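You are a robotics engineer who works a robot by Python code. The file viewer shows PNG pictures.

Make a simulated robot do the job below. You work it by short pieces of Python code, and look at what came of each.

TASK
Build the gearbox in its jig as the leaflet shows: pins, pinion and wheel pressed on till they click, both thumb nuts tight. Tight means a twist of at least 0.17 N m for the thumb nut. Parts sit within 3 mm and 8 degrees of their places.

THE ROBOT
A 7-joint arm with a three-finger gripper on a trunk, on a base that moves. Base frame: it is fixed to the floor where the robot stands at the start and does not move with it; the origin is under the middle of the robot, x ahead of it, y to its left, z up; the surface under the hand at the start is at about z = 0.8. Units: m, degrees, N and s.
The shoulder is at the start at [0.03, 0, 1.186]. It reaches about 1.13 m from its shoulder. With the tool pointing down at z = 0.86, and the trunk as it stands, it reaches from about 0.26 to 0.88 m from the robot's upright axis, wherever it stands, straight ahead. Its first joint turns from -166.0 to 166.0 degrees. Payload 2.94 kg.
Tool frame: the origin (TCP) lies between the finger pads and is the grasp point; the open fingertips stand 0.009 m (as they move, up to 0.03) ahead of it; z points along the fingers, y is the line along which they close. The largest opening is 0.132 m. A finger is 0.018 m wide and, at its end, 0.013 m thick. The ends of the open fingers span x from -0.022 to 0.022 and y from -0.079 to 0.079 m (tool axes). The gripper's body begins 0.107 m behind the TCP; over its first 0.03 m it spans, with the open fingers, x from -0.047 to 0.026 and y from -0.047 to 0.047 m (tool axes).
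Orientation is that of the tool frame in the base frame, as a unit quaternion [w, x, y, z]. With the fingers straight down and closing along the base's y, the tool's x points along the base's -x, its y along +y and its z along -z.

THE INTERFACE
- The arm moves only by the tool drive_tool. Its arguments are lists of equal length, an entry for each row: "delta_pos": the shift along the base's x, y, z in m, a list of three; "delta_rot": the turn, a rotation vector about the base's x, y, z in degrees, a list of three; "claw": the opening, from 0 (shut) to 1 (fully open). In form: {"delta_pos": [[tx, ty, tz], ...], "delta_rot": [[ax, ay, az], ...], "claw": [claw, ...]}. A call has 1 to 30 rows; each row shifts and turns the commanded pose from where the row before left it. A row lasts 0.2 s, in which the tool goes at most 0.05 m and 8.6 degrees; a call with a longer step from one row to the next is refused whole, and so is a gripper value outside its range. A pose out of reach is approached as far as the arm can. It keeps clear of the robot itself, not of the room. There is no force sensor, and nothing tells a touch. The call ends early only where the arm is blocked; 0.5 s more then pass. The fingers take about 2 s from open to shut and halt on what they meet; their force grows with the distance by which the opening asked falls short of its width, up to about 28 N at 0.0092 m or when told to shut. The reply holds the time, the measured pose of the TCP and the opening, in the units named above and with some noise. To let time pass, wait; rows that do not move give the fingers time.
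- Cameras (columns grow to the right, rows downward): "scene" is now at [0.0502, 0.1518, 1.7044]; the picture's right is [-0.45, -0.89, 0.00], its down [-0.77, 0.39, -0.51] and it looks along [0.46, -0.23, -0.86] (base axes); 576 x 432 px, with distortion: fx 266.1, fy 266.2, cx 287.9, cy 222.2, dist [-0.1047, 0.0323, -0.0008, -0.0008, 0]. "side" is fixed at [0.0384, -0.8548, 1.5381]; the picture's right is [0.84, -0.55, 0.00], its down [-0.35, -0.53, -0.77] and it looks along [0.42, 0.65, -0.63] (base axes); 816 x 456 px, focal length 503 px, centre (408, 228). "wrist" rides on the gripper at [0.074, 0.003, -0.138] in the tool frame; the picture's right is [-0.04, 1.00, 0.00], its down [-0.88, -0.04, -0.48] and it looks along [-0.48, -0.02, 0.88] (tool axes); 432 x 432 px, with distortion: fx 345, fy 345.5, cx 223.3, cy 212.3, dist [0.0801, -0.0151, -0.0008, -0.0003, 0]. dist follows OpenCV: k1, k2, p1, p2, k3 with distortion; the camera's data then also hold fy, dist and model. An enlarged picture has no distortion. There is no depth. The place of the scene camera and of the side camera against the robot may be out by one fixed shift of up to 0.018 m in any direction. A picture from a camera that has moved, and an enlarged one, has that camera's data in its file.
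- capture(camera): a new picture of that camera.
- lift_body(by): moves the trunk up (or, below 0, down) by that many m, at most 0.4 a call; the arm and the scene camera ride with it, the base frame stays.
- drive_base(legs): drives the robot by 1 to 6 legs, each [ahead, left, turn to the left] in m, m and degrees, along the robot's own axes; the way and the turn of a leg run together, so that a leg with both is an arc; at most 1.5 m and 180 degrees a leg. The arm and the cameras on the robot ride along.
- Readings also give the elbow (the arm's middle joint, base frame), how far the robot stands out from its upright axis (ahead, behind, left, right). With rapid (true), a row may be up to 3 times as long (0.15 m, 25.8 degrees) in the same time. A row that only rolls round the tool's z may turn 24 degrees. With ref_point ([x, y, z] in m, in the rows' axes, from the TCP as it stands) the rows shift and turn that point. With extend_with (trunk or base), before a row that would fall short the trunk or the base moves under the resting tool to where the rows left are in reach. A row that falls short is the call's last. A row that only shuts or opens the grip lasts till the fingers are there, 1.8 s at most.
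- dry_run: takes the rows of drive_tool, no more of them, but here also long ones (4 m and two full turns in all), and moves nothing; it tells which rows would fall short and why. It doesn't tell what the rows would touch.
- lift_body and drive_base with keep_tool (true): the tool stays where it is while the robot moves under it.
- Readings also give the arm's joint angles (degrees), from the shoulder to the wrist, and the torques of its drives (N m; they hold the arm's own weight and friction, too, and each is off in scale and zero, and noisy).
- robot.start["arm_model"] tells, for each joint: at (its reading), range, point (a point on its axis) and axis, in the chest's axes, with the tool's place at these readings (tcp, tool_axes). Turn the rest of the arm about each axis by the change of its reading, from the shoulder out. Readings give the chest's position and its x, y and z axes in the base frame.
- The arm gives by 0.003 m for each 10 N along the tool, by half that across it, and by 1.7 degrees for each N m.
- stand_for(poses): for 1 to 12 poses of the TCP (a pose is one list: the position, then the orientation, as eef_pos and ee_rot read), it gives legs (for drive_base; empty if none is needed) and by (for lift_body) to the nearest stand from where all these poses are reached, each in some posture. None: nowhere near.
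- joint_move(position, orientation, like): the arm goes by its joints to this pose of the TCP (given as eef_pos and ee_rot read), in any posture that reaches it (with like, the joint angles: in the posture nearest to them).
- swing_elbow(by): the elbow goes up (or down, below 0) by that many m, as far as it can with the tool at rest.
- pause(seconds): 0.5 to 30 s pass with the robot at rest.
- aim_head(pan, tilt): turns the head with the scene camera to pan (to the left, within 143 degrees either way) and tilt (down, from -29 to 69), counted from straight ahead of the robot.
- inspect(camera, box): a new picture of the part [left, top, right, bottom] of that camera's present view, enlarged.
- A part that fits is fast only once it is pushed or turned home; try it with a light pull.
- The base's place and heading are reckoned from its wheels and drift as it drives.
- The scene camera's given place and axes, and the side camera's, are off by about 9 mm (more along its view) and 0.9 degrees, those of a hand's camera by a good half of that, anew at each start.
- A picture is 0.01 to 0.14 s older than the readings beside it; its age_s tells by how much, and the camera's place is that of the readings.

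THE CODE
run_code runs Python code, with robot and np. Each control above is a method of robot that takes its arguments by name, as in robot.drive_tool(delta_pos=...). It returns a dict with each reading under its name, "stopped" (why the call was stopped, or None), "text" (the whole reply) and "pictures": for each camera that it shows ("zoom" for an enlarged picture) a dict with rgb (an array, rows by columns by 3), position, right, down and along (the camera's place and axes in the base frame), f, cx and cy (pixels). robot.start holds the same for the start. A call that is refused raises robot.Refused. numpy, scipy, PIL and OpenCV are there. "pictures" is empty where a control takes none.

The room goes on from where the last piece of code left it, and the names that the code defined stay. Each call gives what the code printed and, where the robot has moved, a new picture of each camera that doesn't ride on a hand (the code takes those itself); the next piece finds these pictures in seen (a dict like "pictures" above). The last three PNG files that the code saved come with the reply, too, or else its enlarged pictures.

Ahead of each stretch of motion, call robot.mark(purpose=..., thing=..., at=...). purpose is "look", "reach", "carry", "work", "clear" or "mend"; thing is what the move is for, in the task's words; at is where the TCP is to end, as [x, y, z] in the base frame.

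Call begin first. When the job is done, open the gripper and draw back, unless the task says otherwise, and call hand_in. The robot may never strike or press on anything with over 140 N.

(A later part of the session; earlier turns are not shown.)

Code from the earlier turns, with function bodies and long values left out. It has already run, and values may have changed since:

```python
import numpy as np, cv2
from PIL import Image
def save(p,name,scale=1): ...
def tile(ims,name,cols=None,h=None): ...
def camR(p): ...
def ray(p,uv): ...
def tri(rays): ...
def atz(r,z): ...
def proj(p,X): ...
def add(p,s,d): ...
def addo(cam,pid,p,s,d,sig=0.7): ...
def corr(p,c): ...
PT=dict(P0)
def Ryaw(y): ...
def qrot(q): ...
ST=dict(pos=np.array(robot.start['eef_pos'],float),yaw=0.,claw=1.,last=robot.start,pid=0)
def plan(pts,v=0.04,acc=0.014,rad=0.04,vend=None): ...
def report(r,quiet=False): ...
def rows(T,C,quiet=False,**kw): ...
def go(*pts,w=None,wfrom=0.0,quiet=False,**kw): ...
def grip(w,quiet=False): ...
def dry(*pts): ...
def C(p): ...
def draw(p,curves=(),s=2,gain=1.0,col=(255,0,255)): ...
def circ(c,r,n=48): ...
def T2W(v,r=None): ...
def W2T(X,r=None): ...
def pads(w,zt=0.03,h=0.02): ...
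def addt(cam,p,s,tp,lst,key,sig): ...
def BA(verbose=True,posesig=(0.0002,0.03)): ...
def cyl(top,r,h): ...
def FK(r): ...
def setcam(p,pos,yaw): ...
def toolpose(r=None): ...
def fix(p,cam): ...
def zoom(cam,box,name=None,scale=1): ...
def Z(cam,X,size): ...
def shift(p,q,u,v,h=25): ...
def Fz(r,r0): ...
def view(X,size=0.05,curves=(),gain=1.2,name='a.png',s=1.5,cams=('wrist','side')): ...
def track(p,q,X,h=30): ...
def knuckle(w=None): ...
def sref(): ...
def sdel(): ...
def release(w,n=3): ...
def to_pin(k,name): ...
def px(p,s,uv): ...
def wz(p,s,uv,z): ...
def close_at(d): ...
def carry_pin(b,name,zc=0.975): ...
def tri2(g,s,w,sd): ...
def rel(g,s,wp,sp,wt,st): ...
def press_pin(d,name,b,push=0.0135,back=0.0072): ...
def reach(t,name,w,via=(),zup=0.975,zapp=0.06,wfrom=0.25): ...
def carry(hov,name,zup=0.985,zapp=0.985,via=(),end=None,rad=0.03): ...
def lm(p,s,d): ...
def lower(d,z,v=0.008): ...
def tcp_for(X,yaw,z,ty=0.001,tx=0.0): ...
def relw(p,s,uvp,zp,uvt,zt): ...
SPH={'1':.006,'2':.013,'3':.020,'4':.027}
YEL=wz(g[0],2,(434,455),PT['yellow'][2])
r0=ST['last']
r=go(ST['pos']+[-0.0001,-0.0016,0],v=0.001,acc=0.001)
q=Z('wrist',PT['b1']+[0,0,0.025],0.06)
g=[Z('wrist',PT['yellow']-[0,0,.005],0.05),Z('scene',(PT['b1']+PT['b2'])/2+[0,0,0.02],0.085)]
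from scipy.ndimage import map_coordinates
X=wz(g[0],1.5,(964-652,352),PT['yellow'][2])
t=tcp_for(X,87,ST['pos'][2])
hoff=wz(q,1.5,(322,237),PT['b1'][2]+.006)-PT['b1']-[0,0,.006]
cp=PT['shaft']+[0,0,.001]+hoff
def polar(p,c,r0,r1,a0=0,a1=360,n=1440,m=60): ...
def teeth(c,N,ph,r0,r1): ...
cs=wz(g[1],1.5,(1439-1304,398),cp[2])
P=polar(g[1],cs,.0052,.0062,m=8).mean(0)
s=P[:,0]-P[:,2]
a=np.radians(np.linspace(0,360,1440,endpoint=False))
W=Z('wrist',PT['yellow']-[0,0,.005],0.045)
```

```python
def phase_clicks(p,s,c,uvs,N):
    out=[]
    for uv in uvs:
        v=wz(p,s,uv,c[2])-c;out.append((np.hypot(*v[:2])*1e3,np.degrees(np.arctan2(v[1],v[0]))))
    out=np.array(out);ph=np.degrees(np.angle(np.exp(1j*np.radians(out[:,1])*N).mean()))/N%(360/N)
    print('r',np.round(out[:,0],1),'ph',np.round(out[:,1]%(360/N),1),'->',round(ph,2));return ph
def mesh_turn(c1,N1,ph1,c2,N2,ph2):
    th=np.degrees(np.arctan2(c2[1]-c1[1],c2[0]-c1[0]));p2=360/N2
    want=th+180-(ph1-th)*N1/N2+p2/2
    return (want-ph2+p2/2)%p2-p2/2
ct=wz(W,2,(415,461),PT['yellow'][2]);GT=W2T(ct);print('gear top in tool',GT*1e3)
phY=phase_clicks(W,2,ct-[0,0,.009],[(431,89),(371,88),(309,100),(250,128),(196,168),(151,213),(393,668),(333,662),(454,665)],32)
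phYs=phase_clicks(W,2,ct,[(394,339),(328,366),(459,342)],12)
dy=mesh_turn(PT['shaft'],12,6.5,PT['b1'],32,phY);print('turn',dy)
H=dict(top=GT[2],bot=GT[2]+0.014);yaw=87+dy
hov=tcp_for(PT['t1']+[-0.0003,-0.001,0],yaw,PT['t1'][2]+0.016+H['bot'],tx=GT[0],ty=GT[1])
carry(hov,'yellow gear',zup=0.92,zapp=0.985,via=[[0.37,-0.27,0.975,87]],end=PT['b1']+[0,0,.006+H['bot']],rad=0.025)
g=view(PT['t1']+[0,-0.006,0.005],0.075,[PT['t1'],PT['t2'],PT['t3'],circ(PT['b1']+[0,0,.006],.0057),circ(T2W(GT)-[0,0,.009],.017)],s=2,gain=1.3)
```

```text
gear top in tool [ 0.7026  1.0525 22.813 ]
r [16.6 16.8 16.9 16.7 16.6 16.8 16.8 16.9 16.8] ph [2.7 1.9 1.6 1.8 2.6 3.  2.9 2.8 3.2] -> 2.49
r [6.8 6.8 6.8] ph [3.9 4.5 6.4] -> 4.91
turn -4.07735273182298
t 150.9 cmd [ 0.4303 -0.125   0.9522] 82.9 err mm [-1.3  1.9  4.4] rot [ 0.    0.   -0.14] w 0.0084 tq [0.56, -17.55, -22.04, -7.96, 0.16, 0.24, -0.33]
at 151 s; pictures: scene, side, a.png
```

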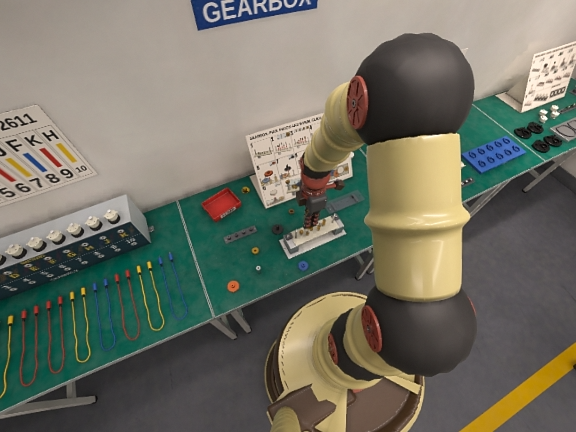

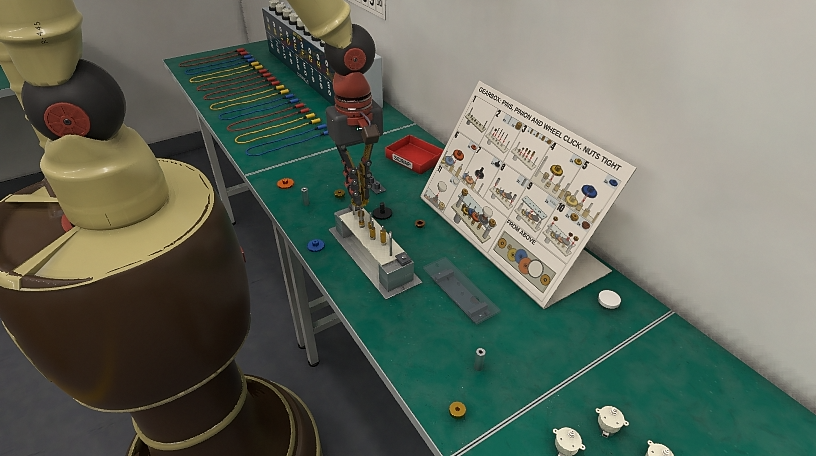

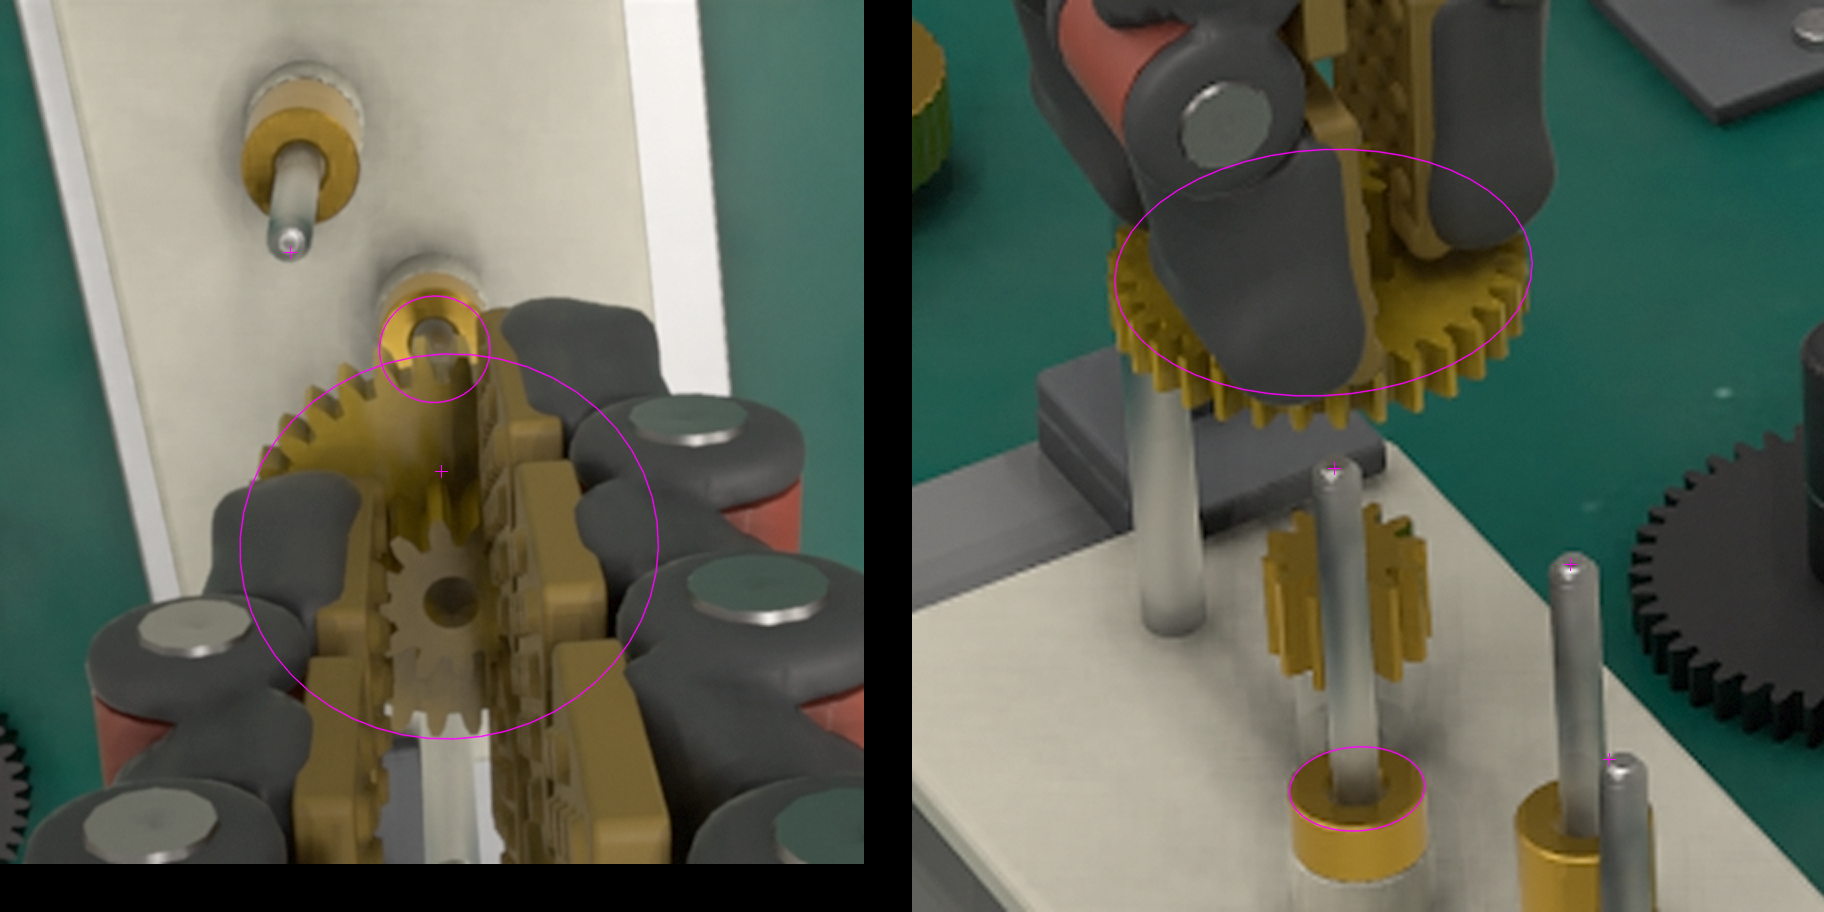

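```python
e=lm(g[0],2,dict(t2=(290,242)))
print('gear top in tool',W2T(wz(g[0],2,(450,602),ST['pos'][2]-H['top']))*1e3)
lower([0.0002,-0.0001],0.875+H['bot'])
g=view(PT['b1']+[0,-0.004,0.028],0.06,[PT['t1'],PT['t2'],circ(T2W(GT)-[0,0,.009],.017)],s=2,gain=1.3)
```

```text
t2 appears off by [-0.2  -0.84  0.  ]
gear top in tool [ 0.6329  0.9443 22.813 ]
t 152.9 cmd [ 0.4305 -0.1251  0.9118] 82.9 err mm [-1.1  1.3  3.5] rot [ 0.    0.   -0.14] w 0.0084 tq [-0.33, -18.98, -22.2, -6.94, 0.13, 0.19, -0.34] 
F [-0.1 -1.3 -1.3]
at 153 s; pictures: scene, side, a.png
```

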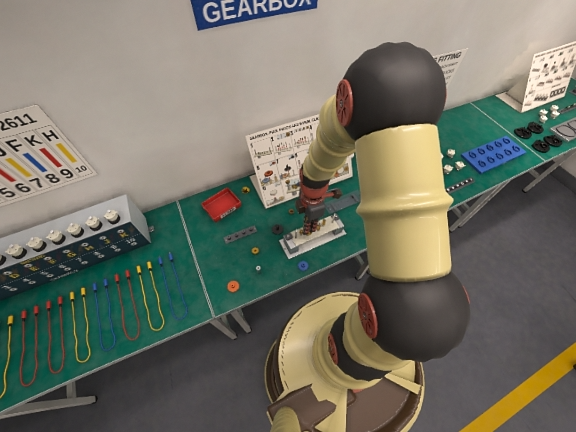

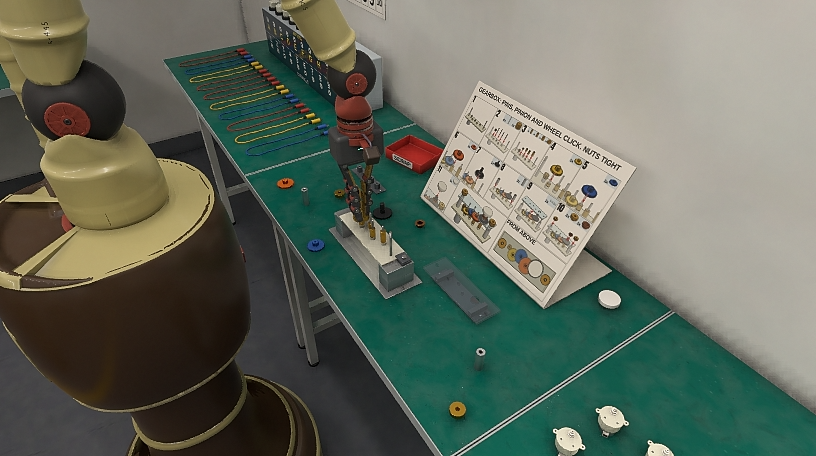

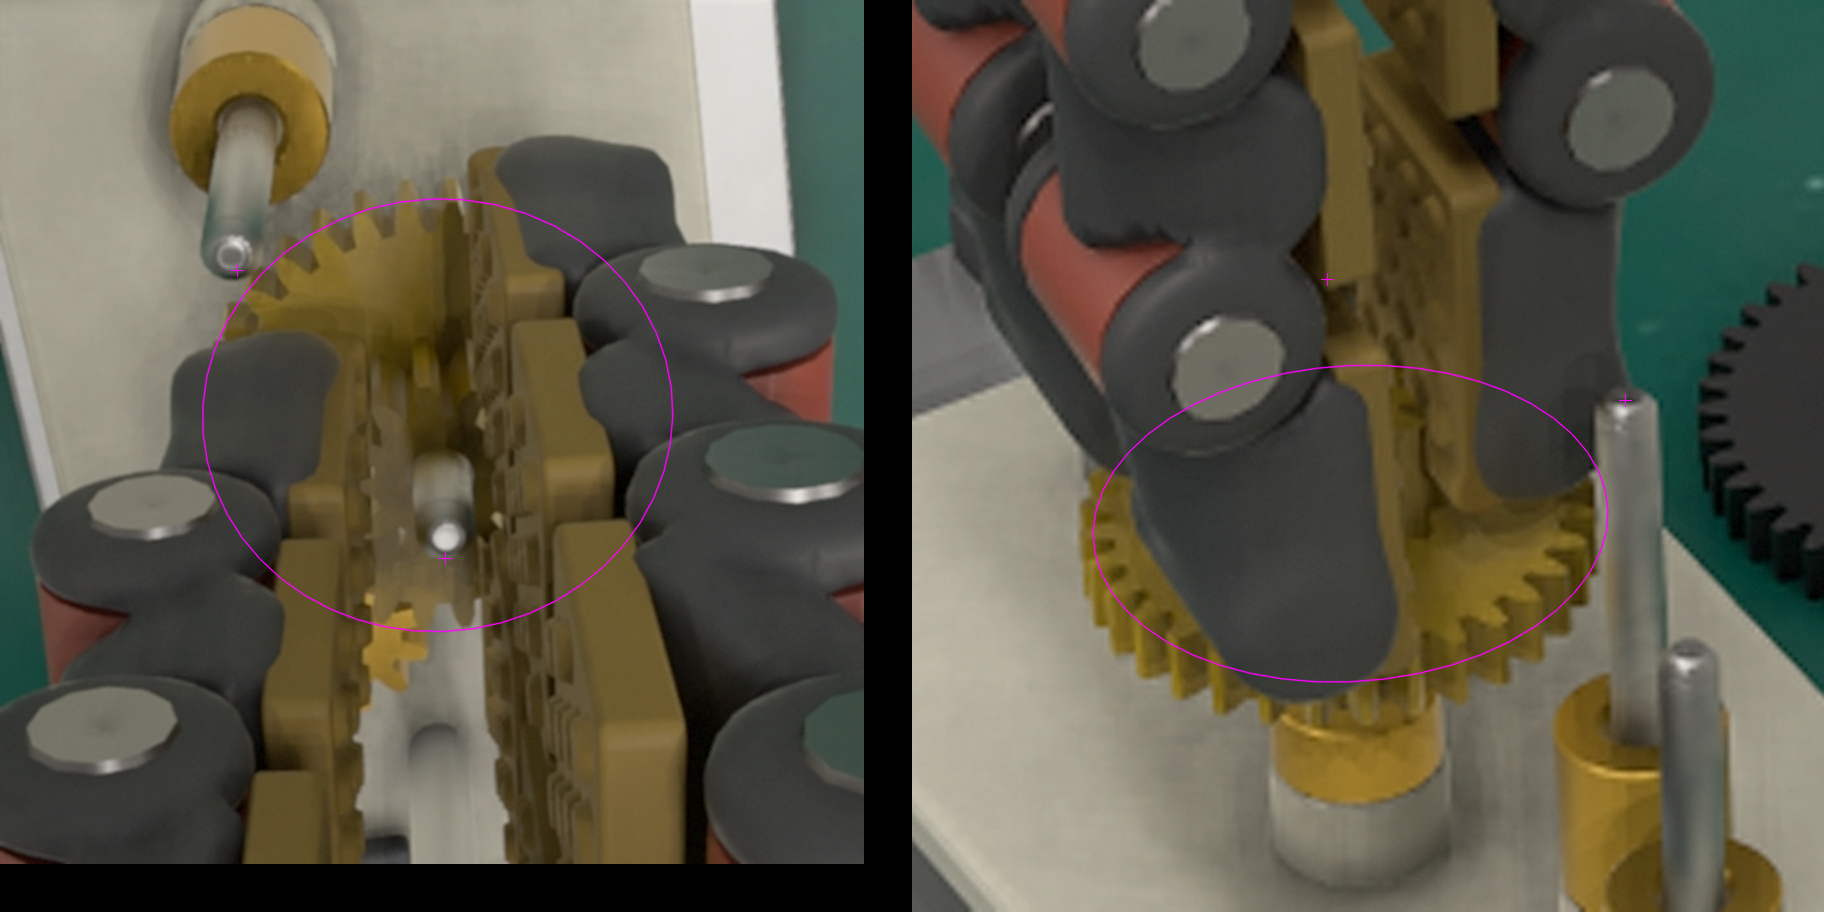

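```python
r0=ST['last'];sref()
r=go([ST['pos'][0]+0.0002,ST['pos'][1]+0.0002,0.8658+H['bot']],v=0.003,acc=0.002);print(Fz(r,r0));sdel()
g=view(PT['b1']+[0,-0.004,0.022],0.06,[PT['t1'],PT['t2'],circ(T2W(GT)-[0,0,.009],.017)],s=2,gain=1.3)
```

```text
t 154.2 cmd [ 0.4307 -0.1249  0.9026] 82.9 err mm [-1.   2.3  3.9] rot [ 0.    0.   -0.14] w 0.0084 tq [-0.56, -19.84, -22.23, -6.32, 0.1, 0.32, -0.28] 
[ 0.6 -0.5 -1.4]
  hand moved [-0.06  0.03 -9.44] 0.97 cmd moved [ 0.2  0.2 -9.2]
at 154 s; pictures: scene, side, a.png
```

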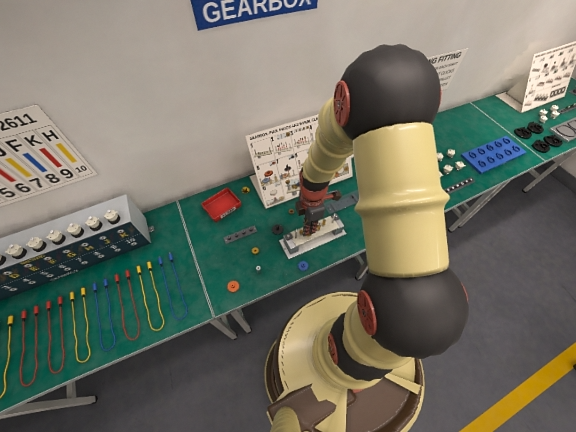

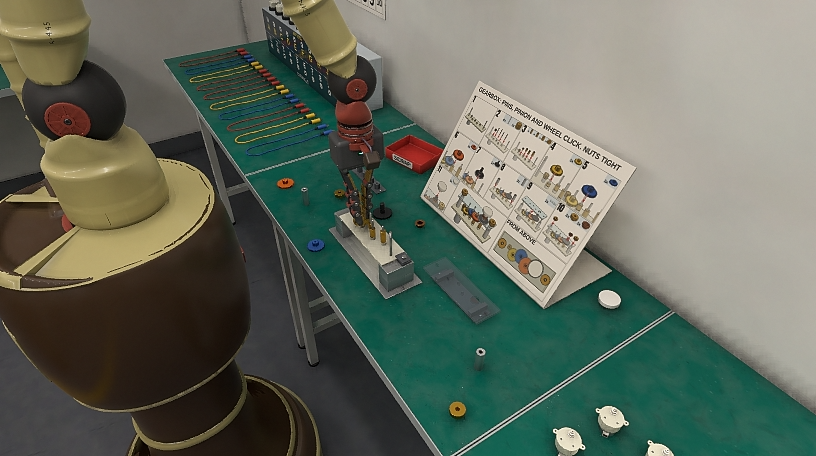

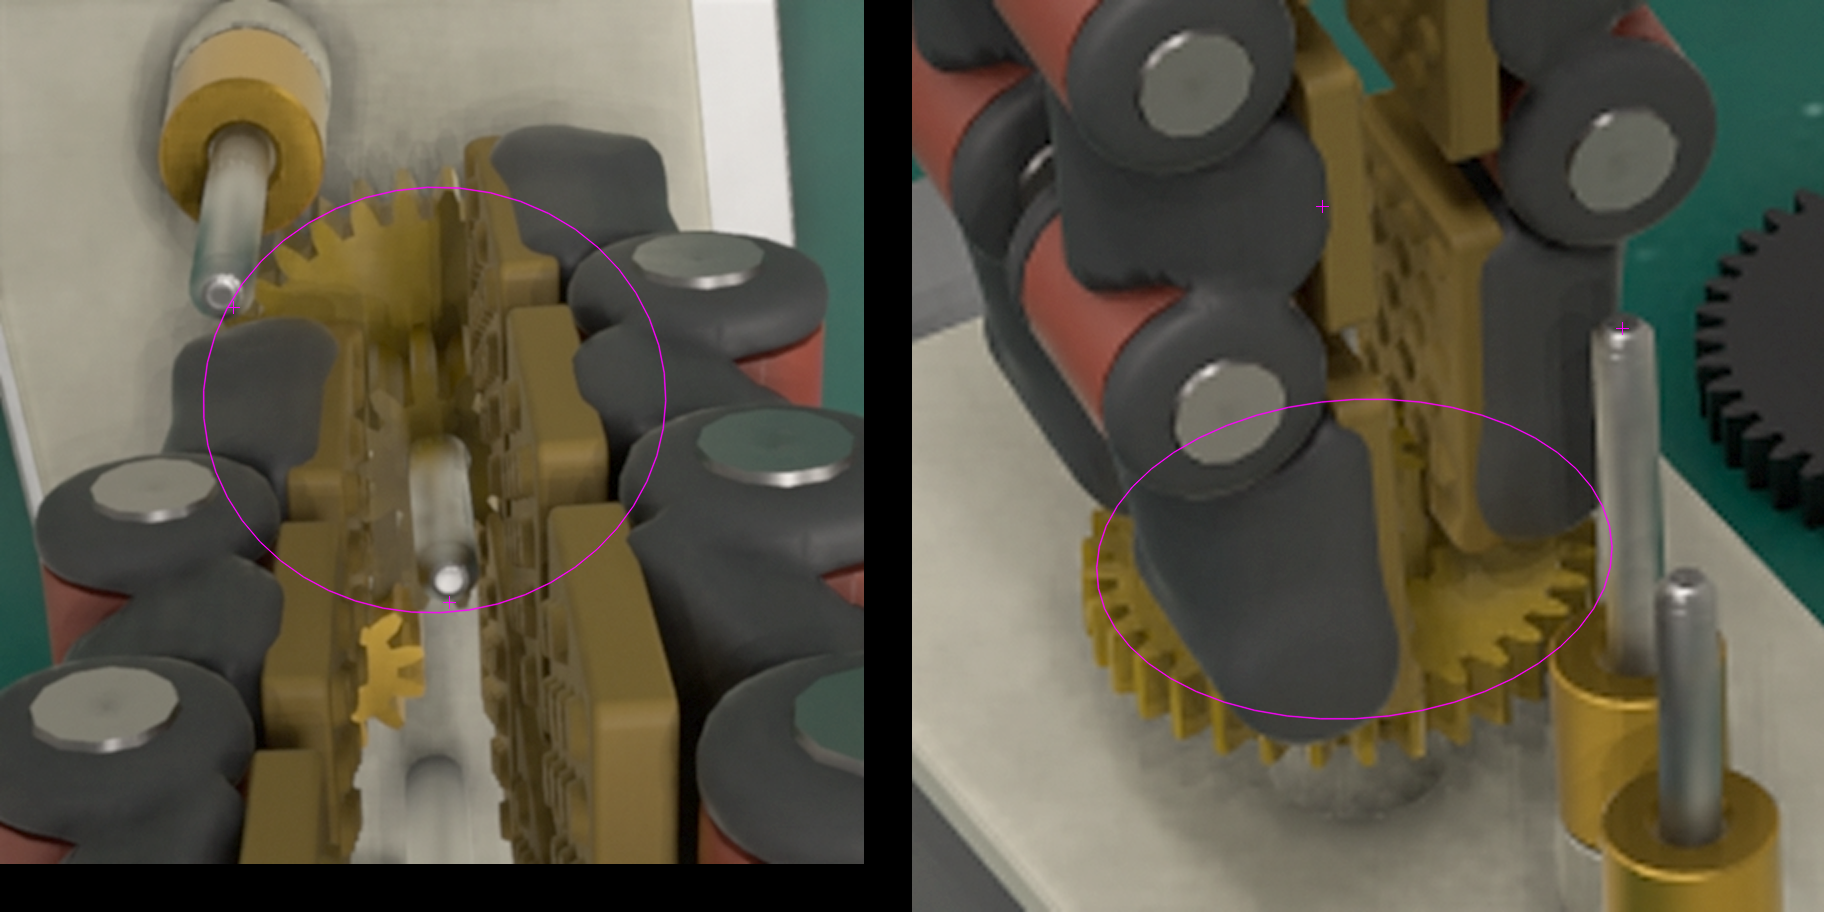

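```python
robot.mark(purpose='clear',thing='yellow gear',at=[0.4307,-0.125,0.96])
release(0.019)
QY=Z('wrist',PT['b1']+[0,0,0.022],0.045)
t=tcp_for(PT['blue'],-5,0.8315)
print(dry(np.r_[ST['pos'][:2],0.97,ST['yaw']],[t[0],t[1],0.95,-5],t))
Image.fromarray(draw(QY,[PT['t1'],PT['t2']]+teeth(PT['b1']+[0,-0.001,.020],12,phYs+dy,.007,.009),s=2,gain=1.3)).save('b.png')
reach(t,'blue gear',0.022,zup=0.975,zapp=0.95)
g=[Z('wrist',PT['blue']-[0,0,.005],0.05),Z('scene',(PT['b1']+PT['b2'])/2+[0,0,0.02],0.085)]
tile([draw(g[0],[circ(PT['blue'],.007)],s=2),draw(g[1],[PT['t'+i] for i in'123']+[circ(PT['b'+i]+[0,0,SPH[i]],.0057) for i in'23']+[circ(PT['shaft']+[0,0,.001],.007)],s=2)],'a.png')
```

```text
every row is in reach
t 159.4 cmd [ 0.3455 -0.0671  0.8315] -5.0 err mm [-1.6  2.2  4.1] rot [-0.11  0.12 -0.04] w 0.0226 tq [0.15, -16.71, -19.46, -3.1, 0.21, 0.12, -0.35]
at 159 s; pictures: scene, side, b.png, a.png
```

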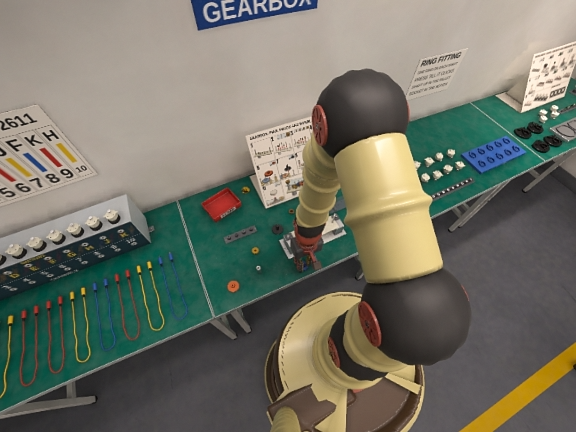

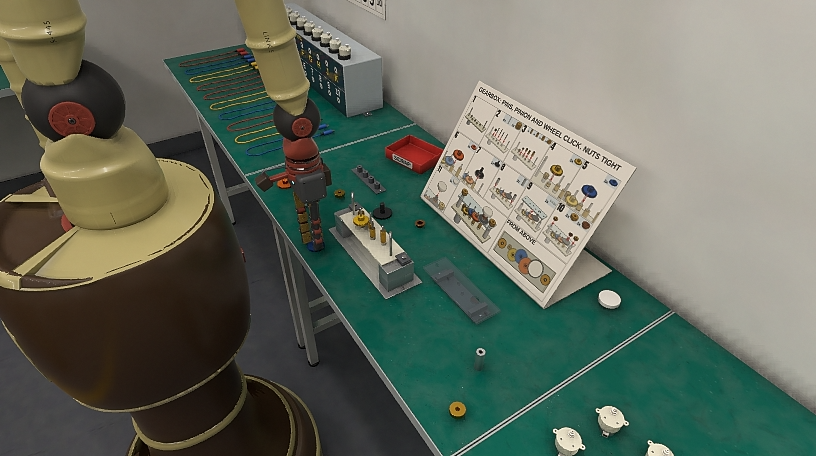

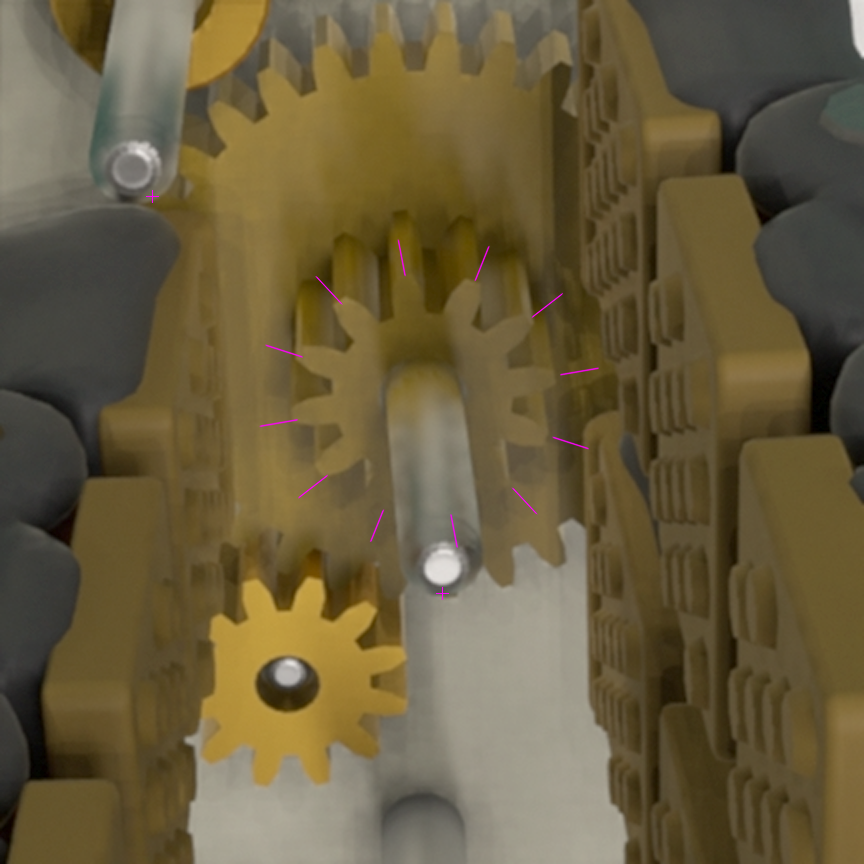

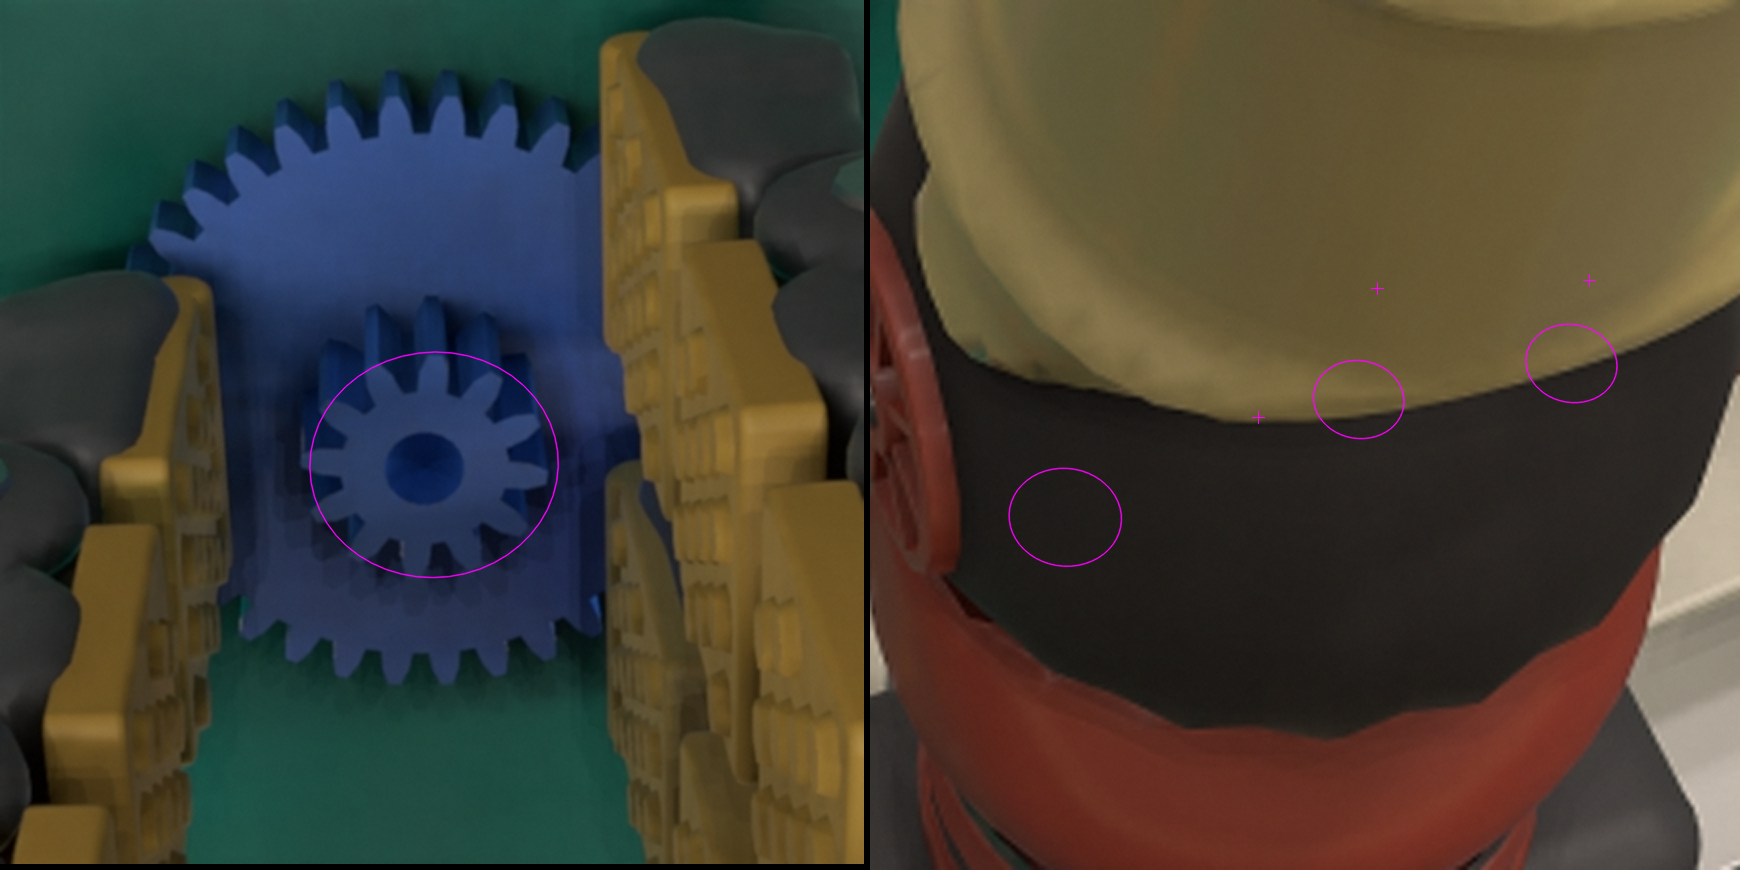

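```python
PHS={'1':phYs+dy}
grip(0)
W=Z('wrist',PT['blue']-[0,0,.005],0.05);J=Z('side',(PT['b1']+PT['b3'])/2+[0,0.004,0.025],0.085)
tile([draw(W,[],s=2,gain=1.4),draw(J,[PT['t'+i] for i in'123']+[circ(PT['b1']+[0,0,.020],.007),circ(PT['b1']+[0,0,.011],.017)],s=2)],'a.png')
```

```text
t 160.4 cmd [ 0.3455 -0.0671  0.8315] -5.0 err mm [-2.   2.1  3.9] rot [-0.1   0.23 -0.04] w 0.0102 tq [0.14, -16.13, -19.3, -3.14, 0.15, 0.15, -0.33]
at 160 s; pictures: scene, side, a.png
```

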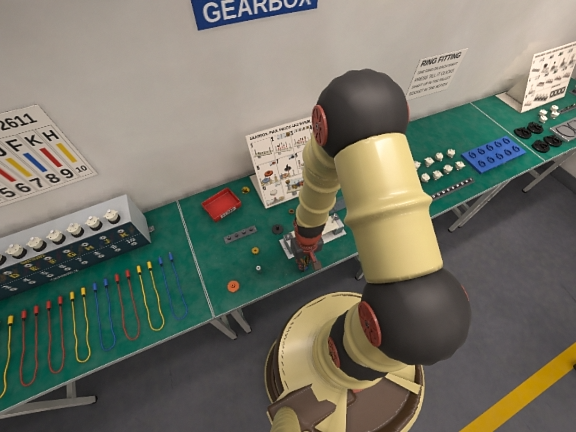

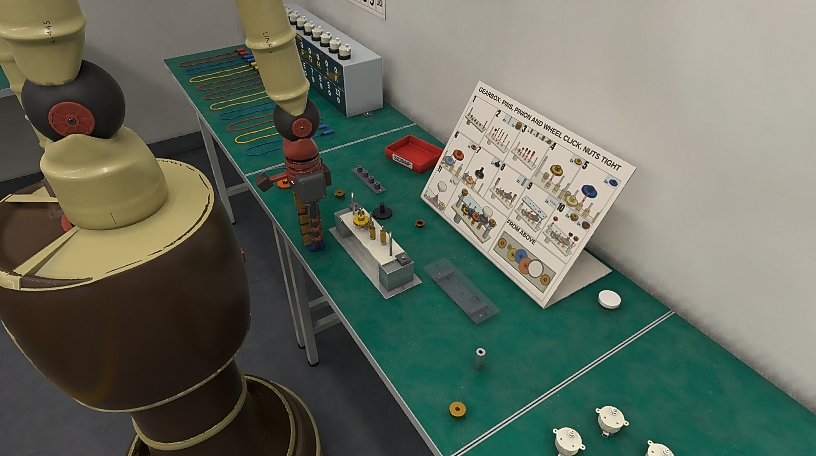

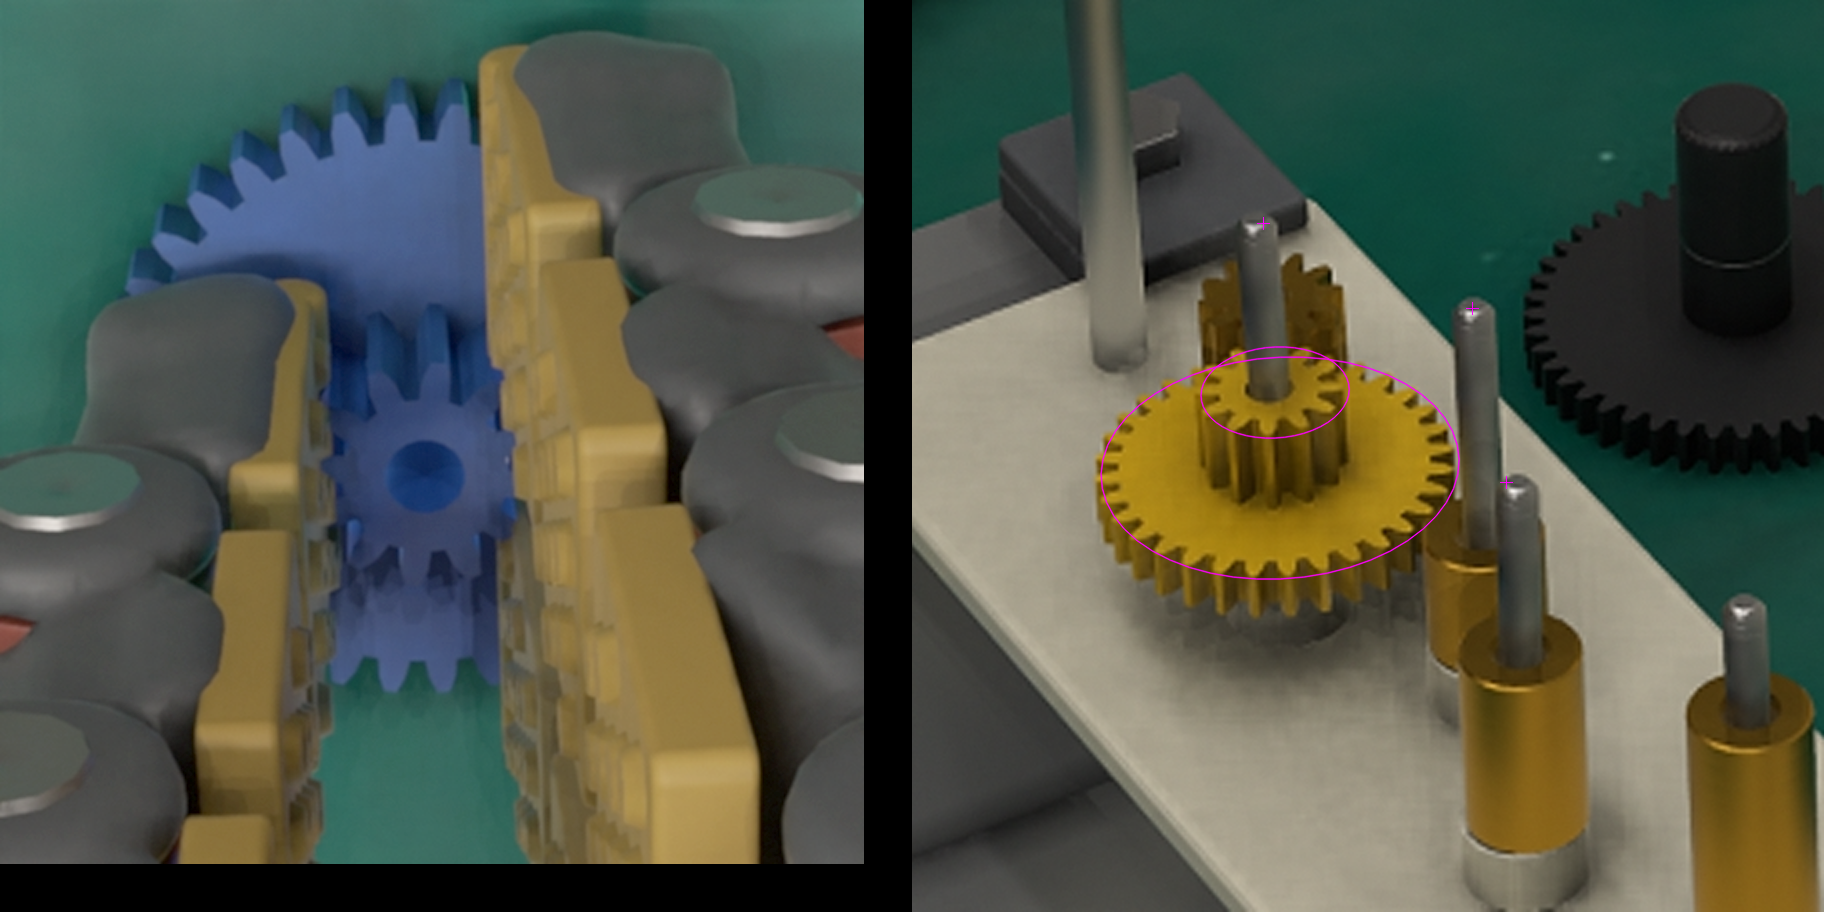

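```python
ct=wz(W,2,(425,476),PT['blue'][2]);GT=W2T(ct);print('gear top in tool',GT*1e3)
ph=phase_clicks(W,2,ct-[0,0,.009],[(455,112),(399,111),(343,118),(289,136),(237,163),(193,196),(158,239),(392,691),(442,690),(340,682)],36)
phs=phase_clicks(W,2,ct,[(434,365),(374,376),(416,585),(473,576)],12)
y0=ST['yaw'];dy=mesh_turn(PT['b1'],12,PHS['1'],PT['b2'],36,ph+(-90-y0));yaw=-90+dy;print('yaw',yaw);PHS['2']=phs+yaw-y0
H=dict(top=GT[2],bot=GT[2]+0.014)
hov=tcp_for(PT['t2'],yaw,PT['t2'][2]+0.016+H['bot'],tx=GT[0],ty=GT[1])
carry(hov,'blue gear',zup=0.975,zapp=0.985,end=PT['b2']+[0,0,.013+H['bot']],rad=0.025)
g=view(PT['t2']+[0,0.008,0.005],0.075,[PT['t1'],PT['t2'],PT['t3'],PT['studL'],circ(PT['b2']+[0,0,.013],.0057),circ(T2W(GT)-[0,0,.009],.019)]+teeth(PT['b1']+[0,0,.020],12,PHS['1'],.007,.009),s=2,gain=1.3)
```

```text
gear top in tool [-0.5683  0.4971 22.7674]
r [18.4 18.4 18.6 18.6 18.7 18.8 18.7 19.  18.9 18.9] ph [7.  6.8 6.7 6.6 7.  6.8 7.  7.4 6.8 7.5] -> 6.96
r [6.8 6.8 6.9 6.9] ph [18.7 17.6 18.7 16.3] -> 17.84
yaw -85.76225294430475
t 164.8 cmd [ 0.4385 -0.1459  0.9521] -85.8 err mm [-2.5  1.7  4.8] rot [0.08 0.08 0.06] w 0.0102 tq [0.26, -19.48, -22.34, -7.68, 0.15, 0.06, -0.39]
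at 165 s; pictures: scene, side, a.png
```

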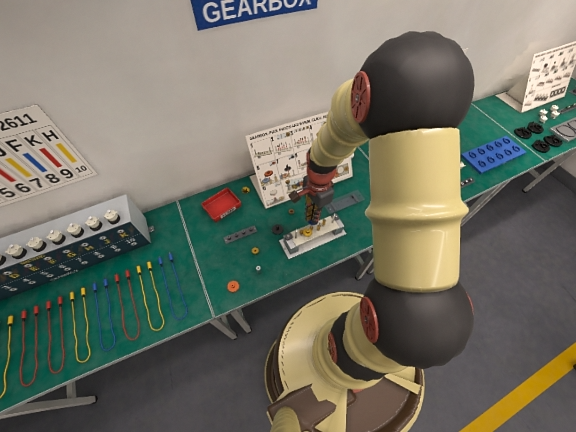

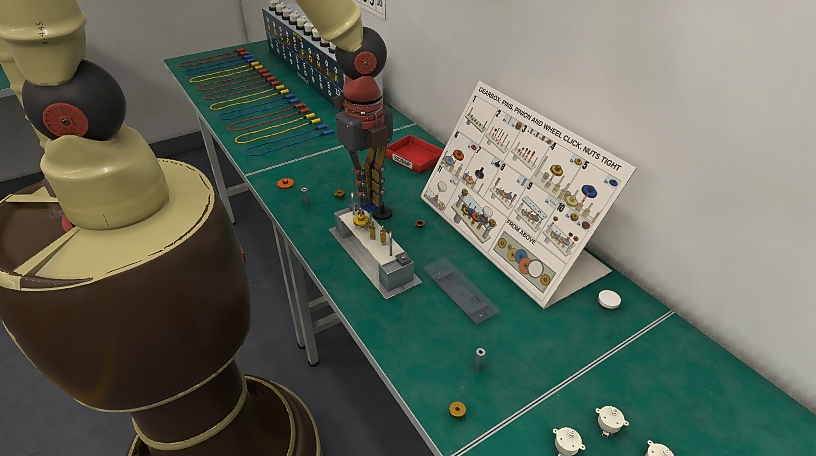

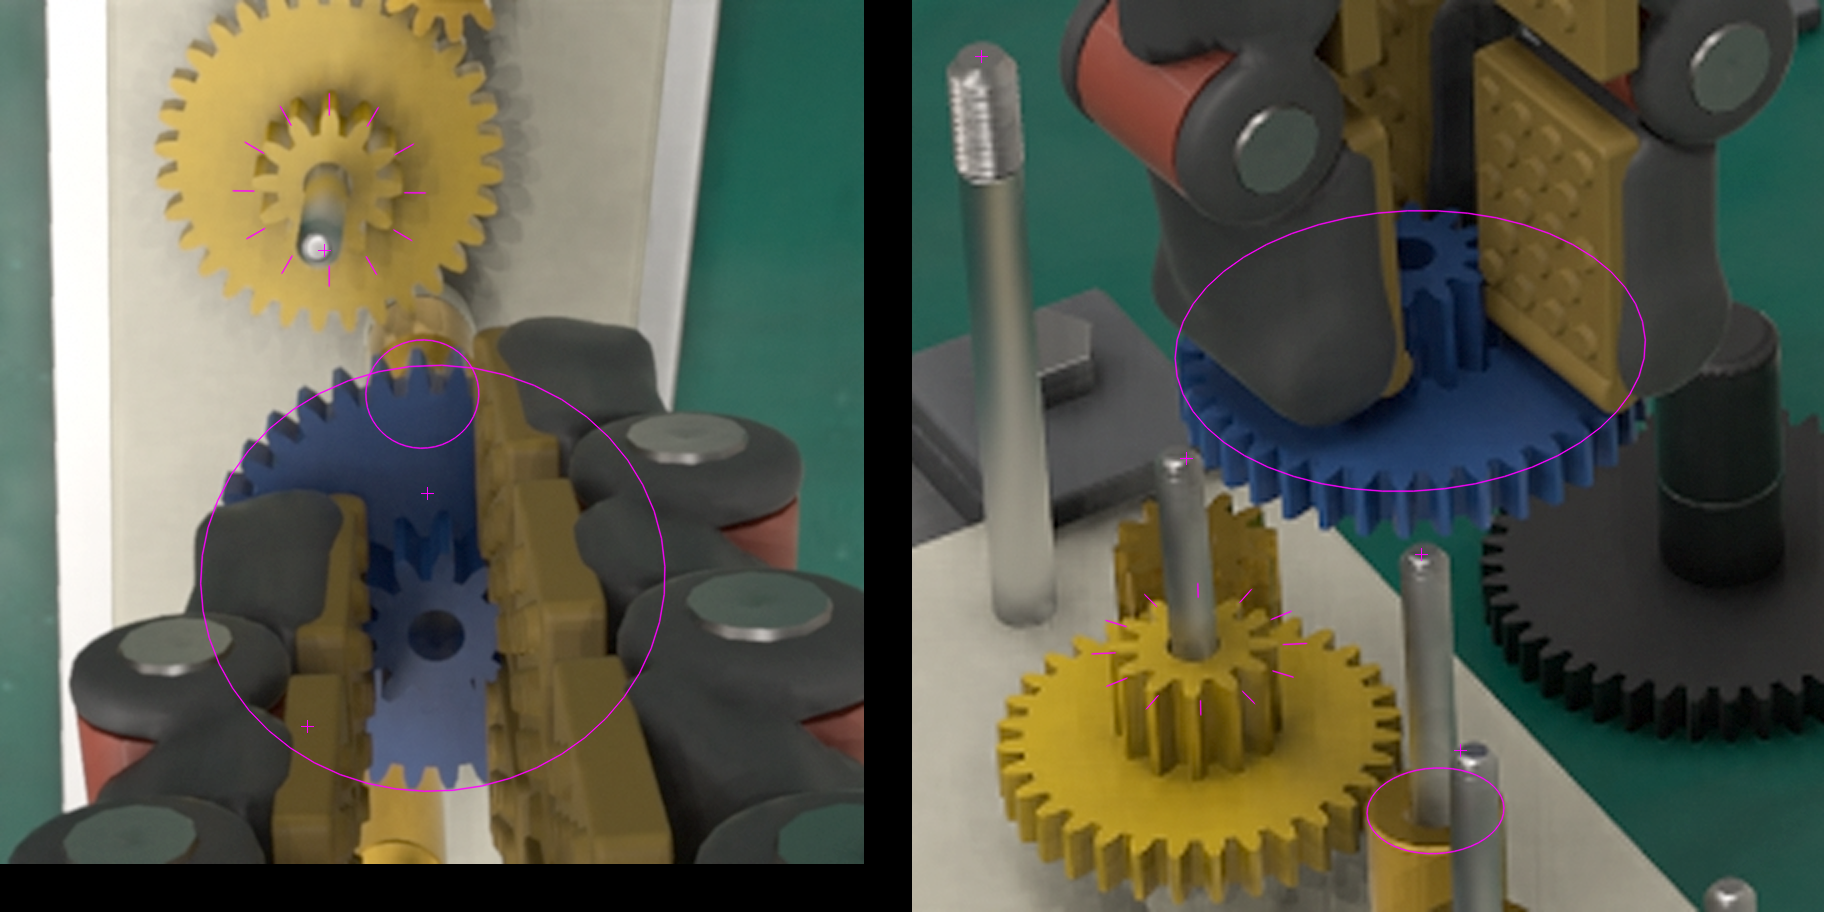

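```python
q=Z('wrist',(PT['studL']+PT['shaft'])/2+[0,0,0.01],0.05)
Image.fromarray(draw(q,[PT['studL'],PT['shaft']],s=1.5)).save('a.png')
print('gear top in tool',W2T(wz(g[0],2,(436,635),ST['pos'][2]-H['top']))*1e3)
```

```text
gear top in tool [-0.5526  0.5936 22.7674]
at 165 s; pictures: a.png
```

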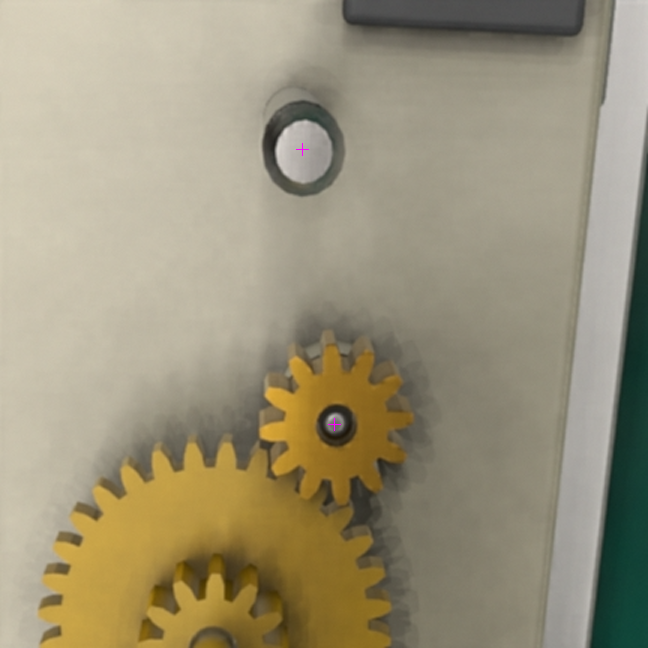

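```python
lower([0.0,0.0002],0.8728+H['bot'],v=0.006)
g=view(PT['b2']+[0,0.004,0.026],0.06,[PT['t1'],PT['t2'],circ(T2W(GT)-[0,0,.009],.019)],s=2,gain=1.3)
```

```text
t 167.1 cmd [ 0.4385 -0.1457  0.9096] -85.8 err mm [-1.2  2.6  3.4] rot [0.08 0.08 0.06] w 0.0102 tq [-0.31, -19.25, -22.42, -6.87, 0.08, 0.1, -0.29] 
F [ 0.1 -0.7  0.4]
at 167 s; pictures: scene, side, a.png
```

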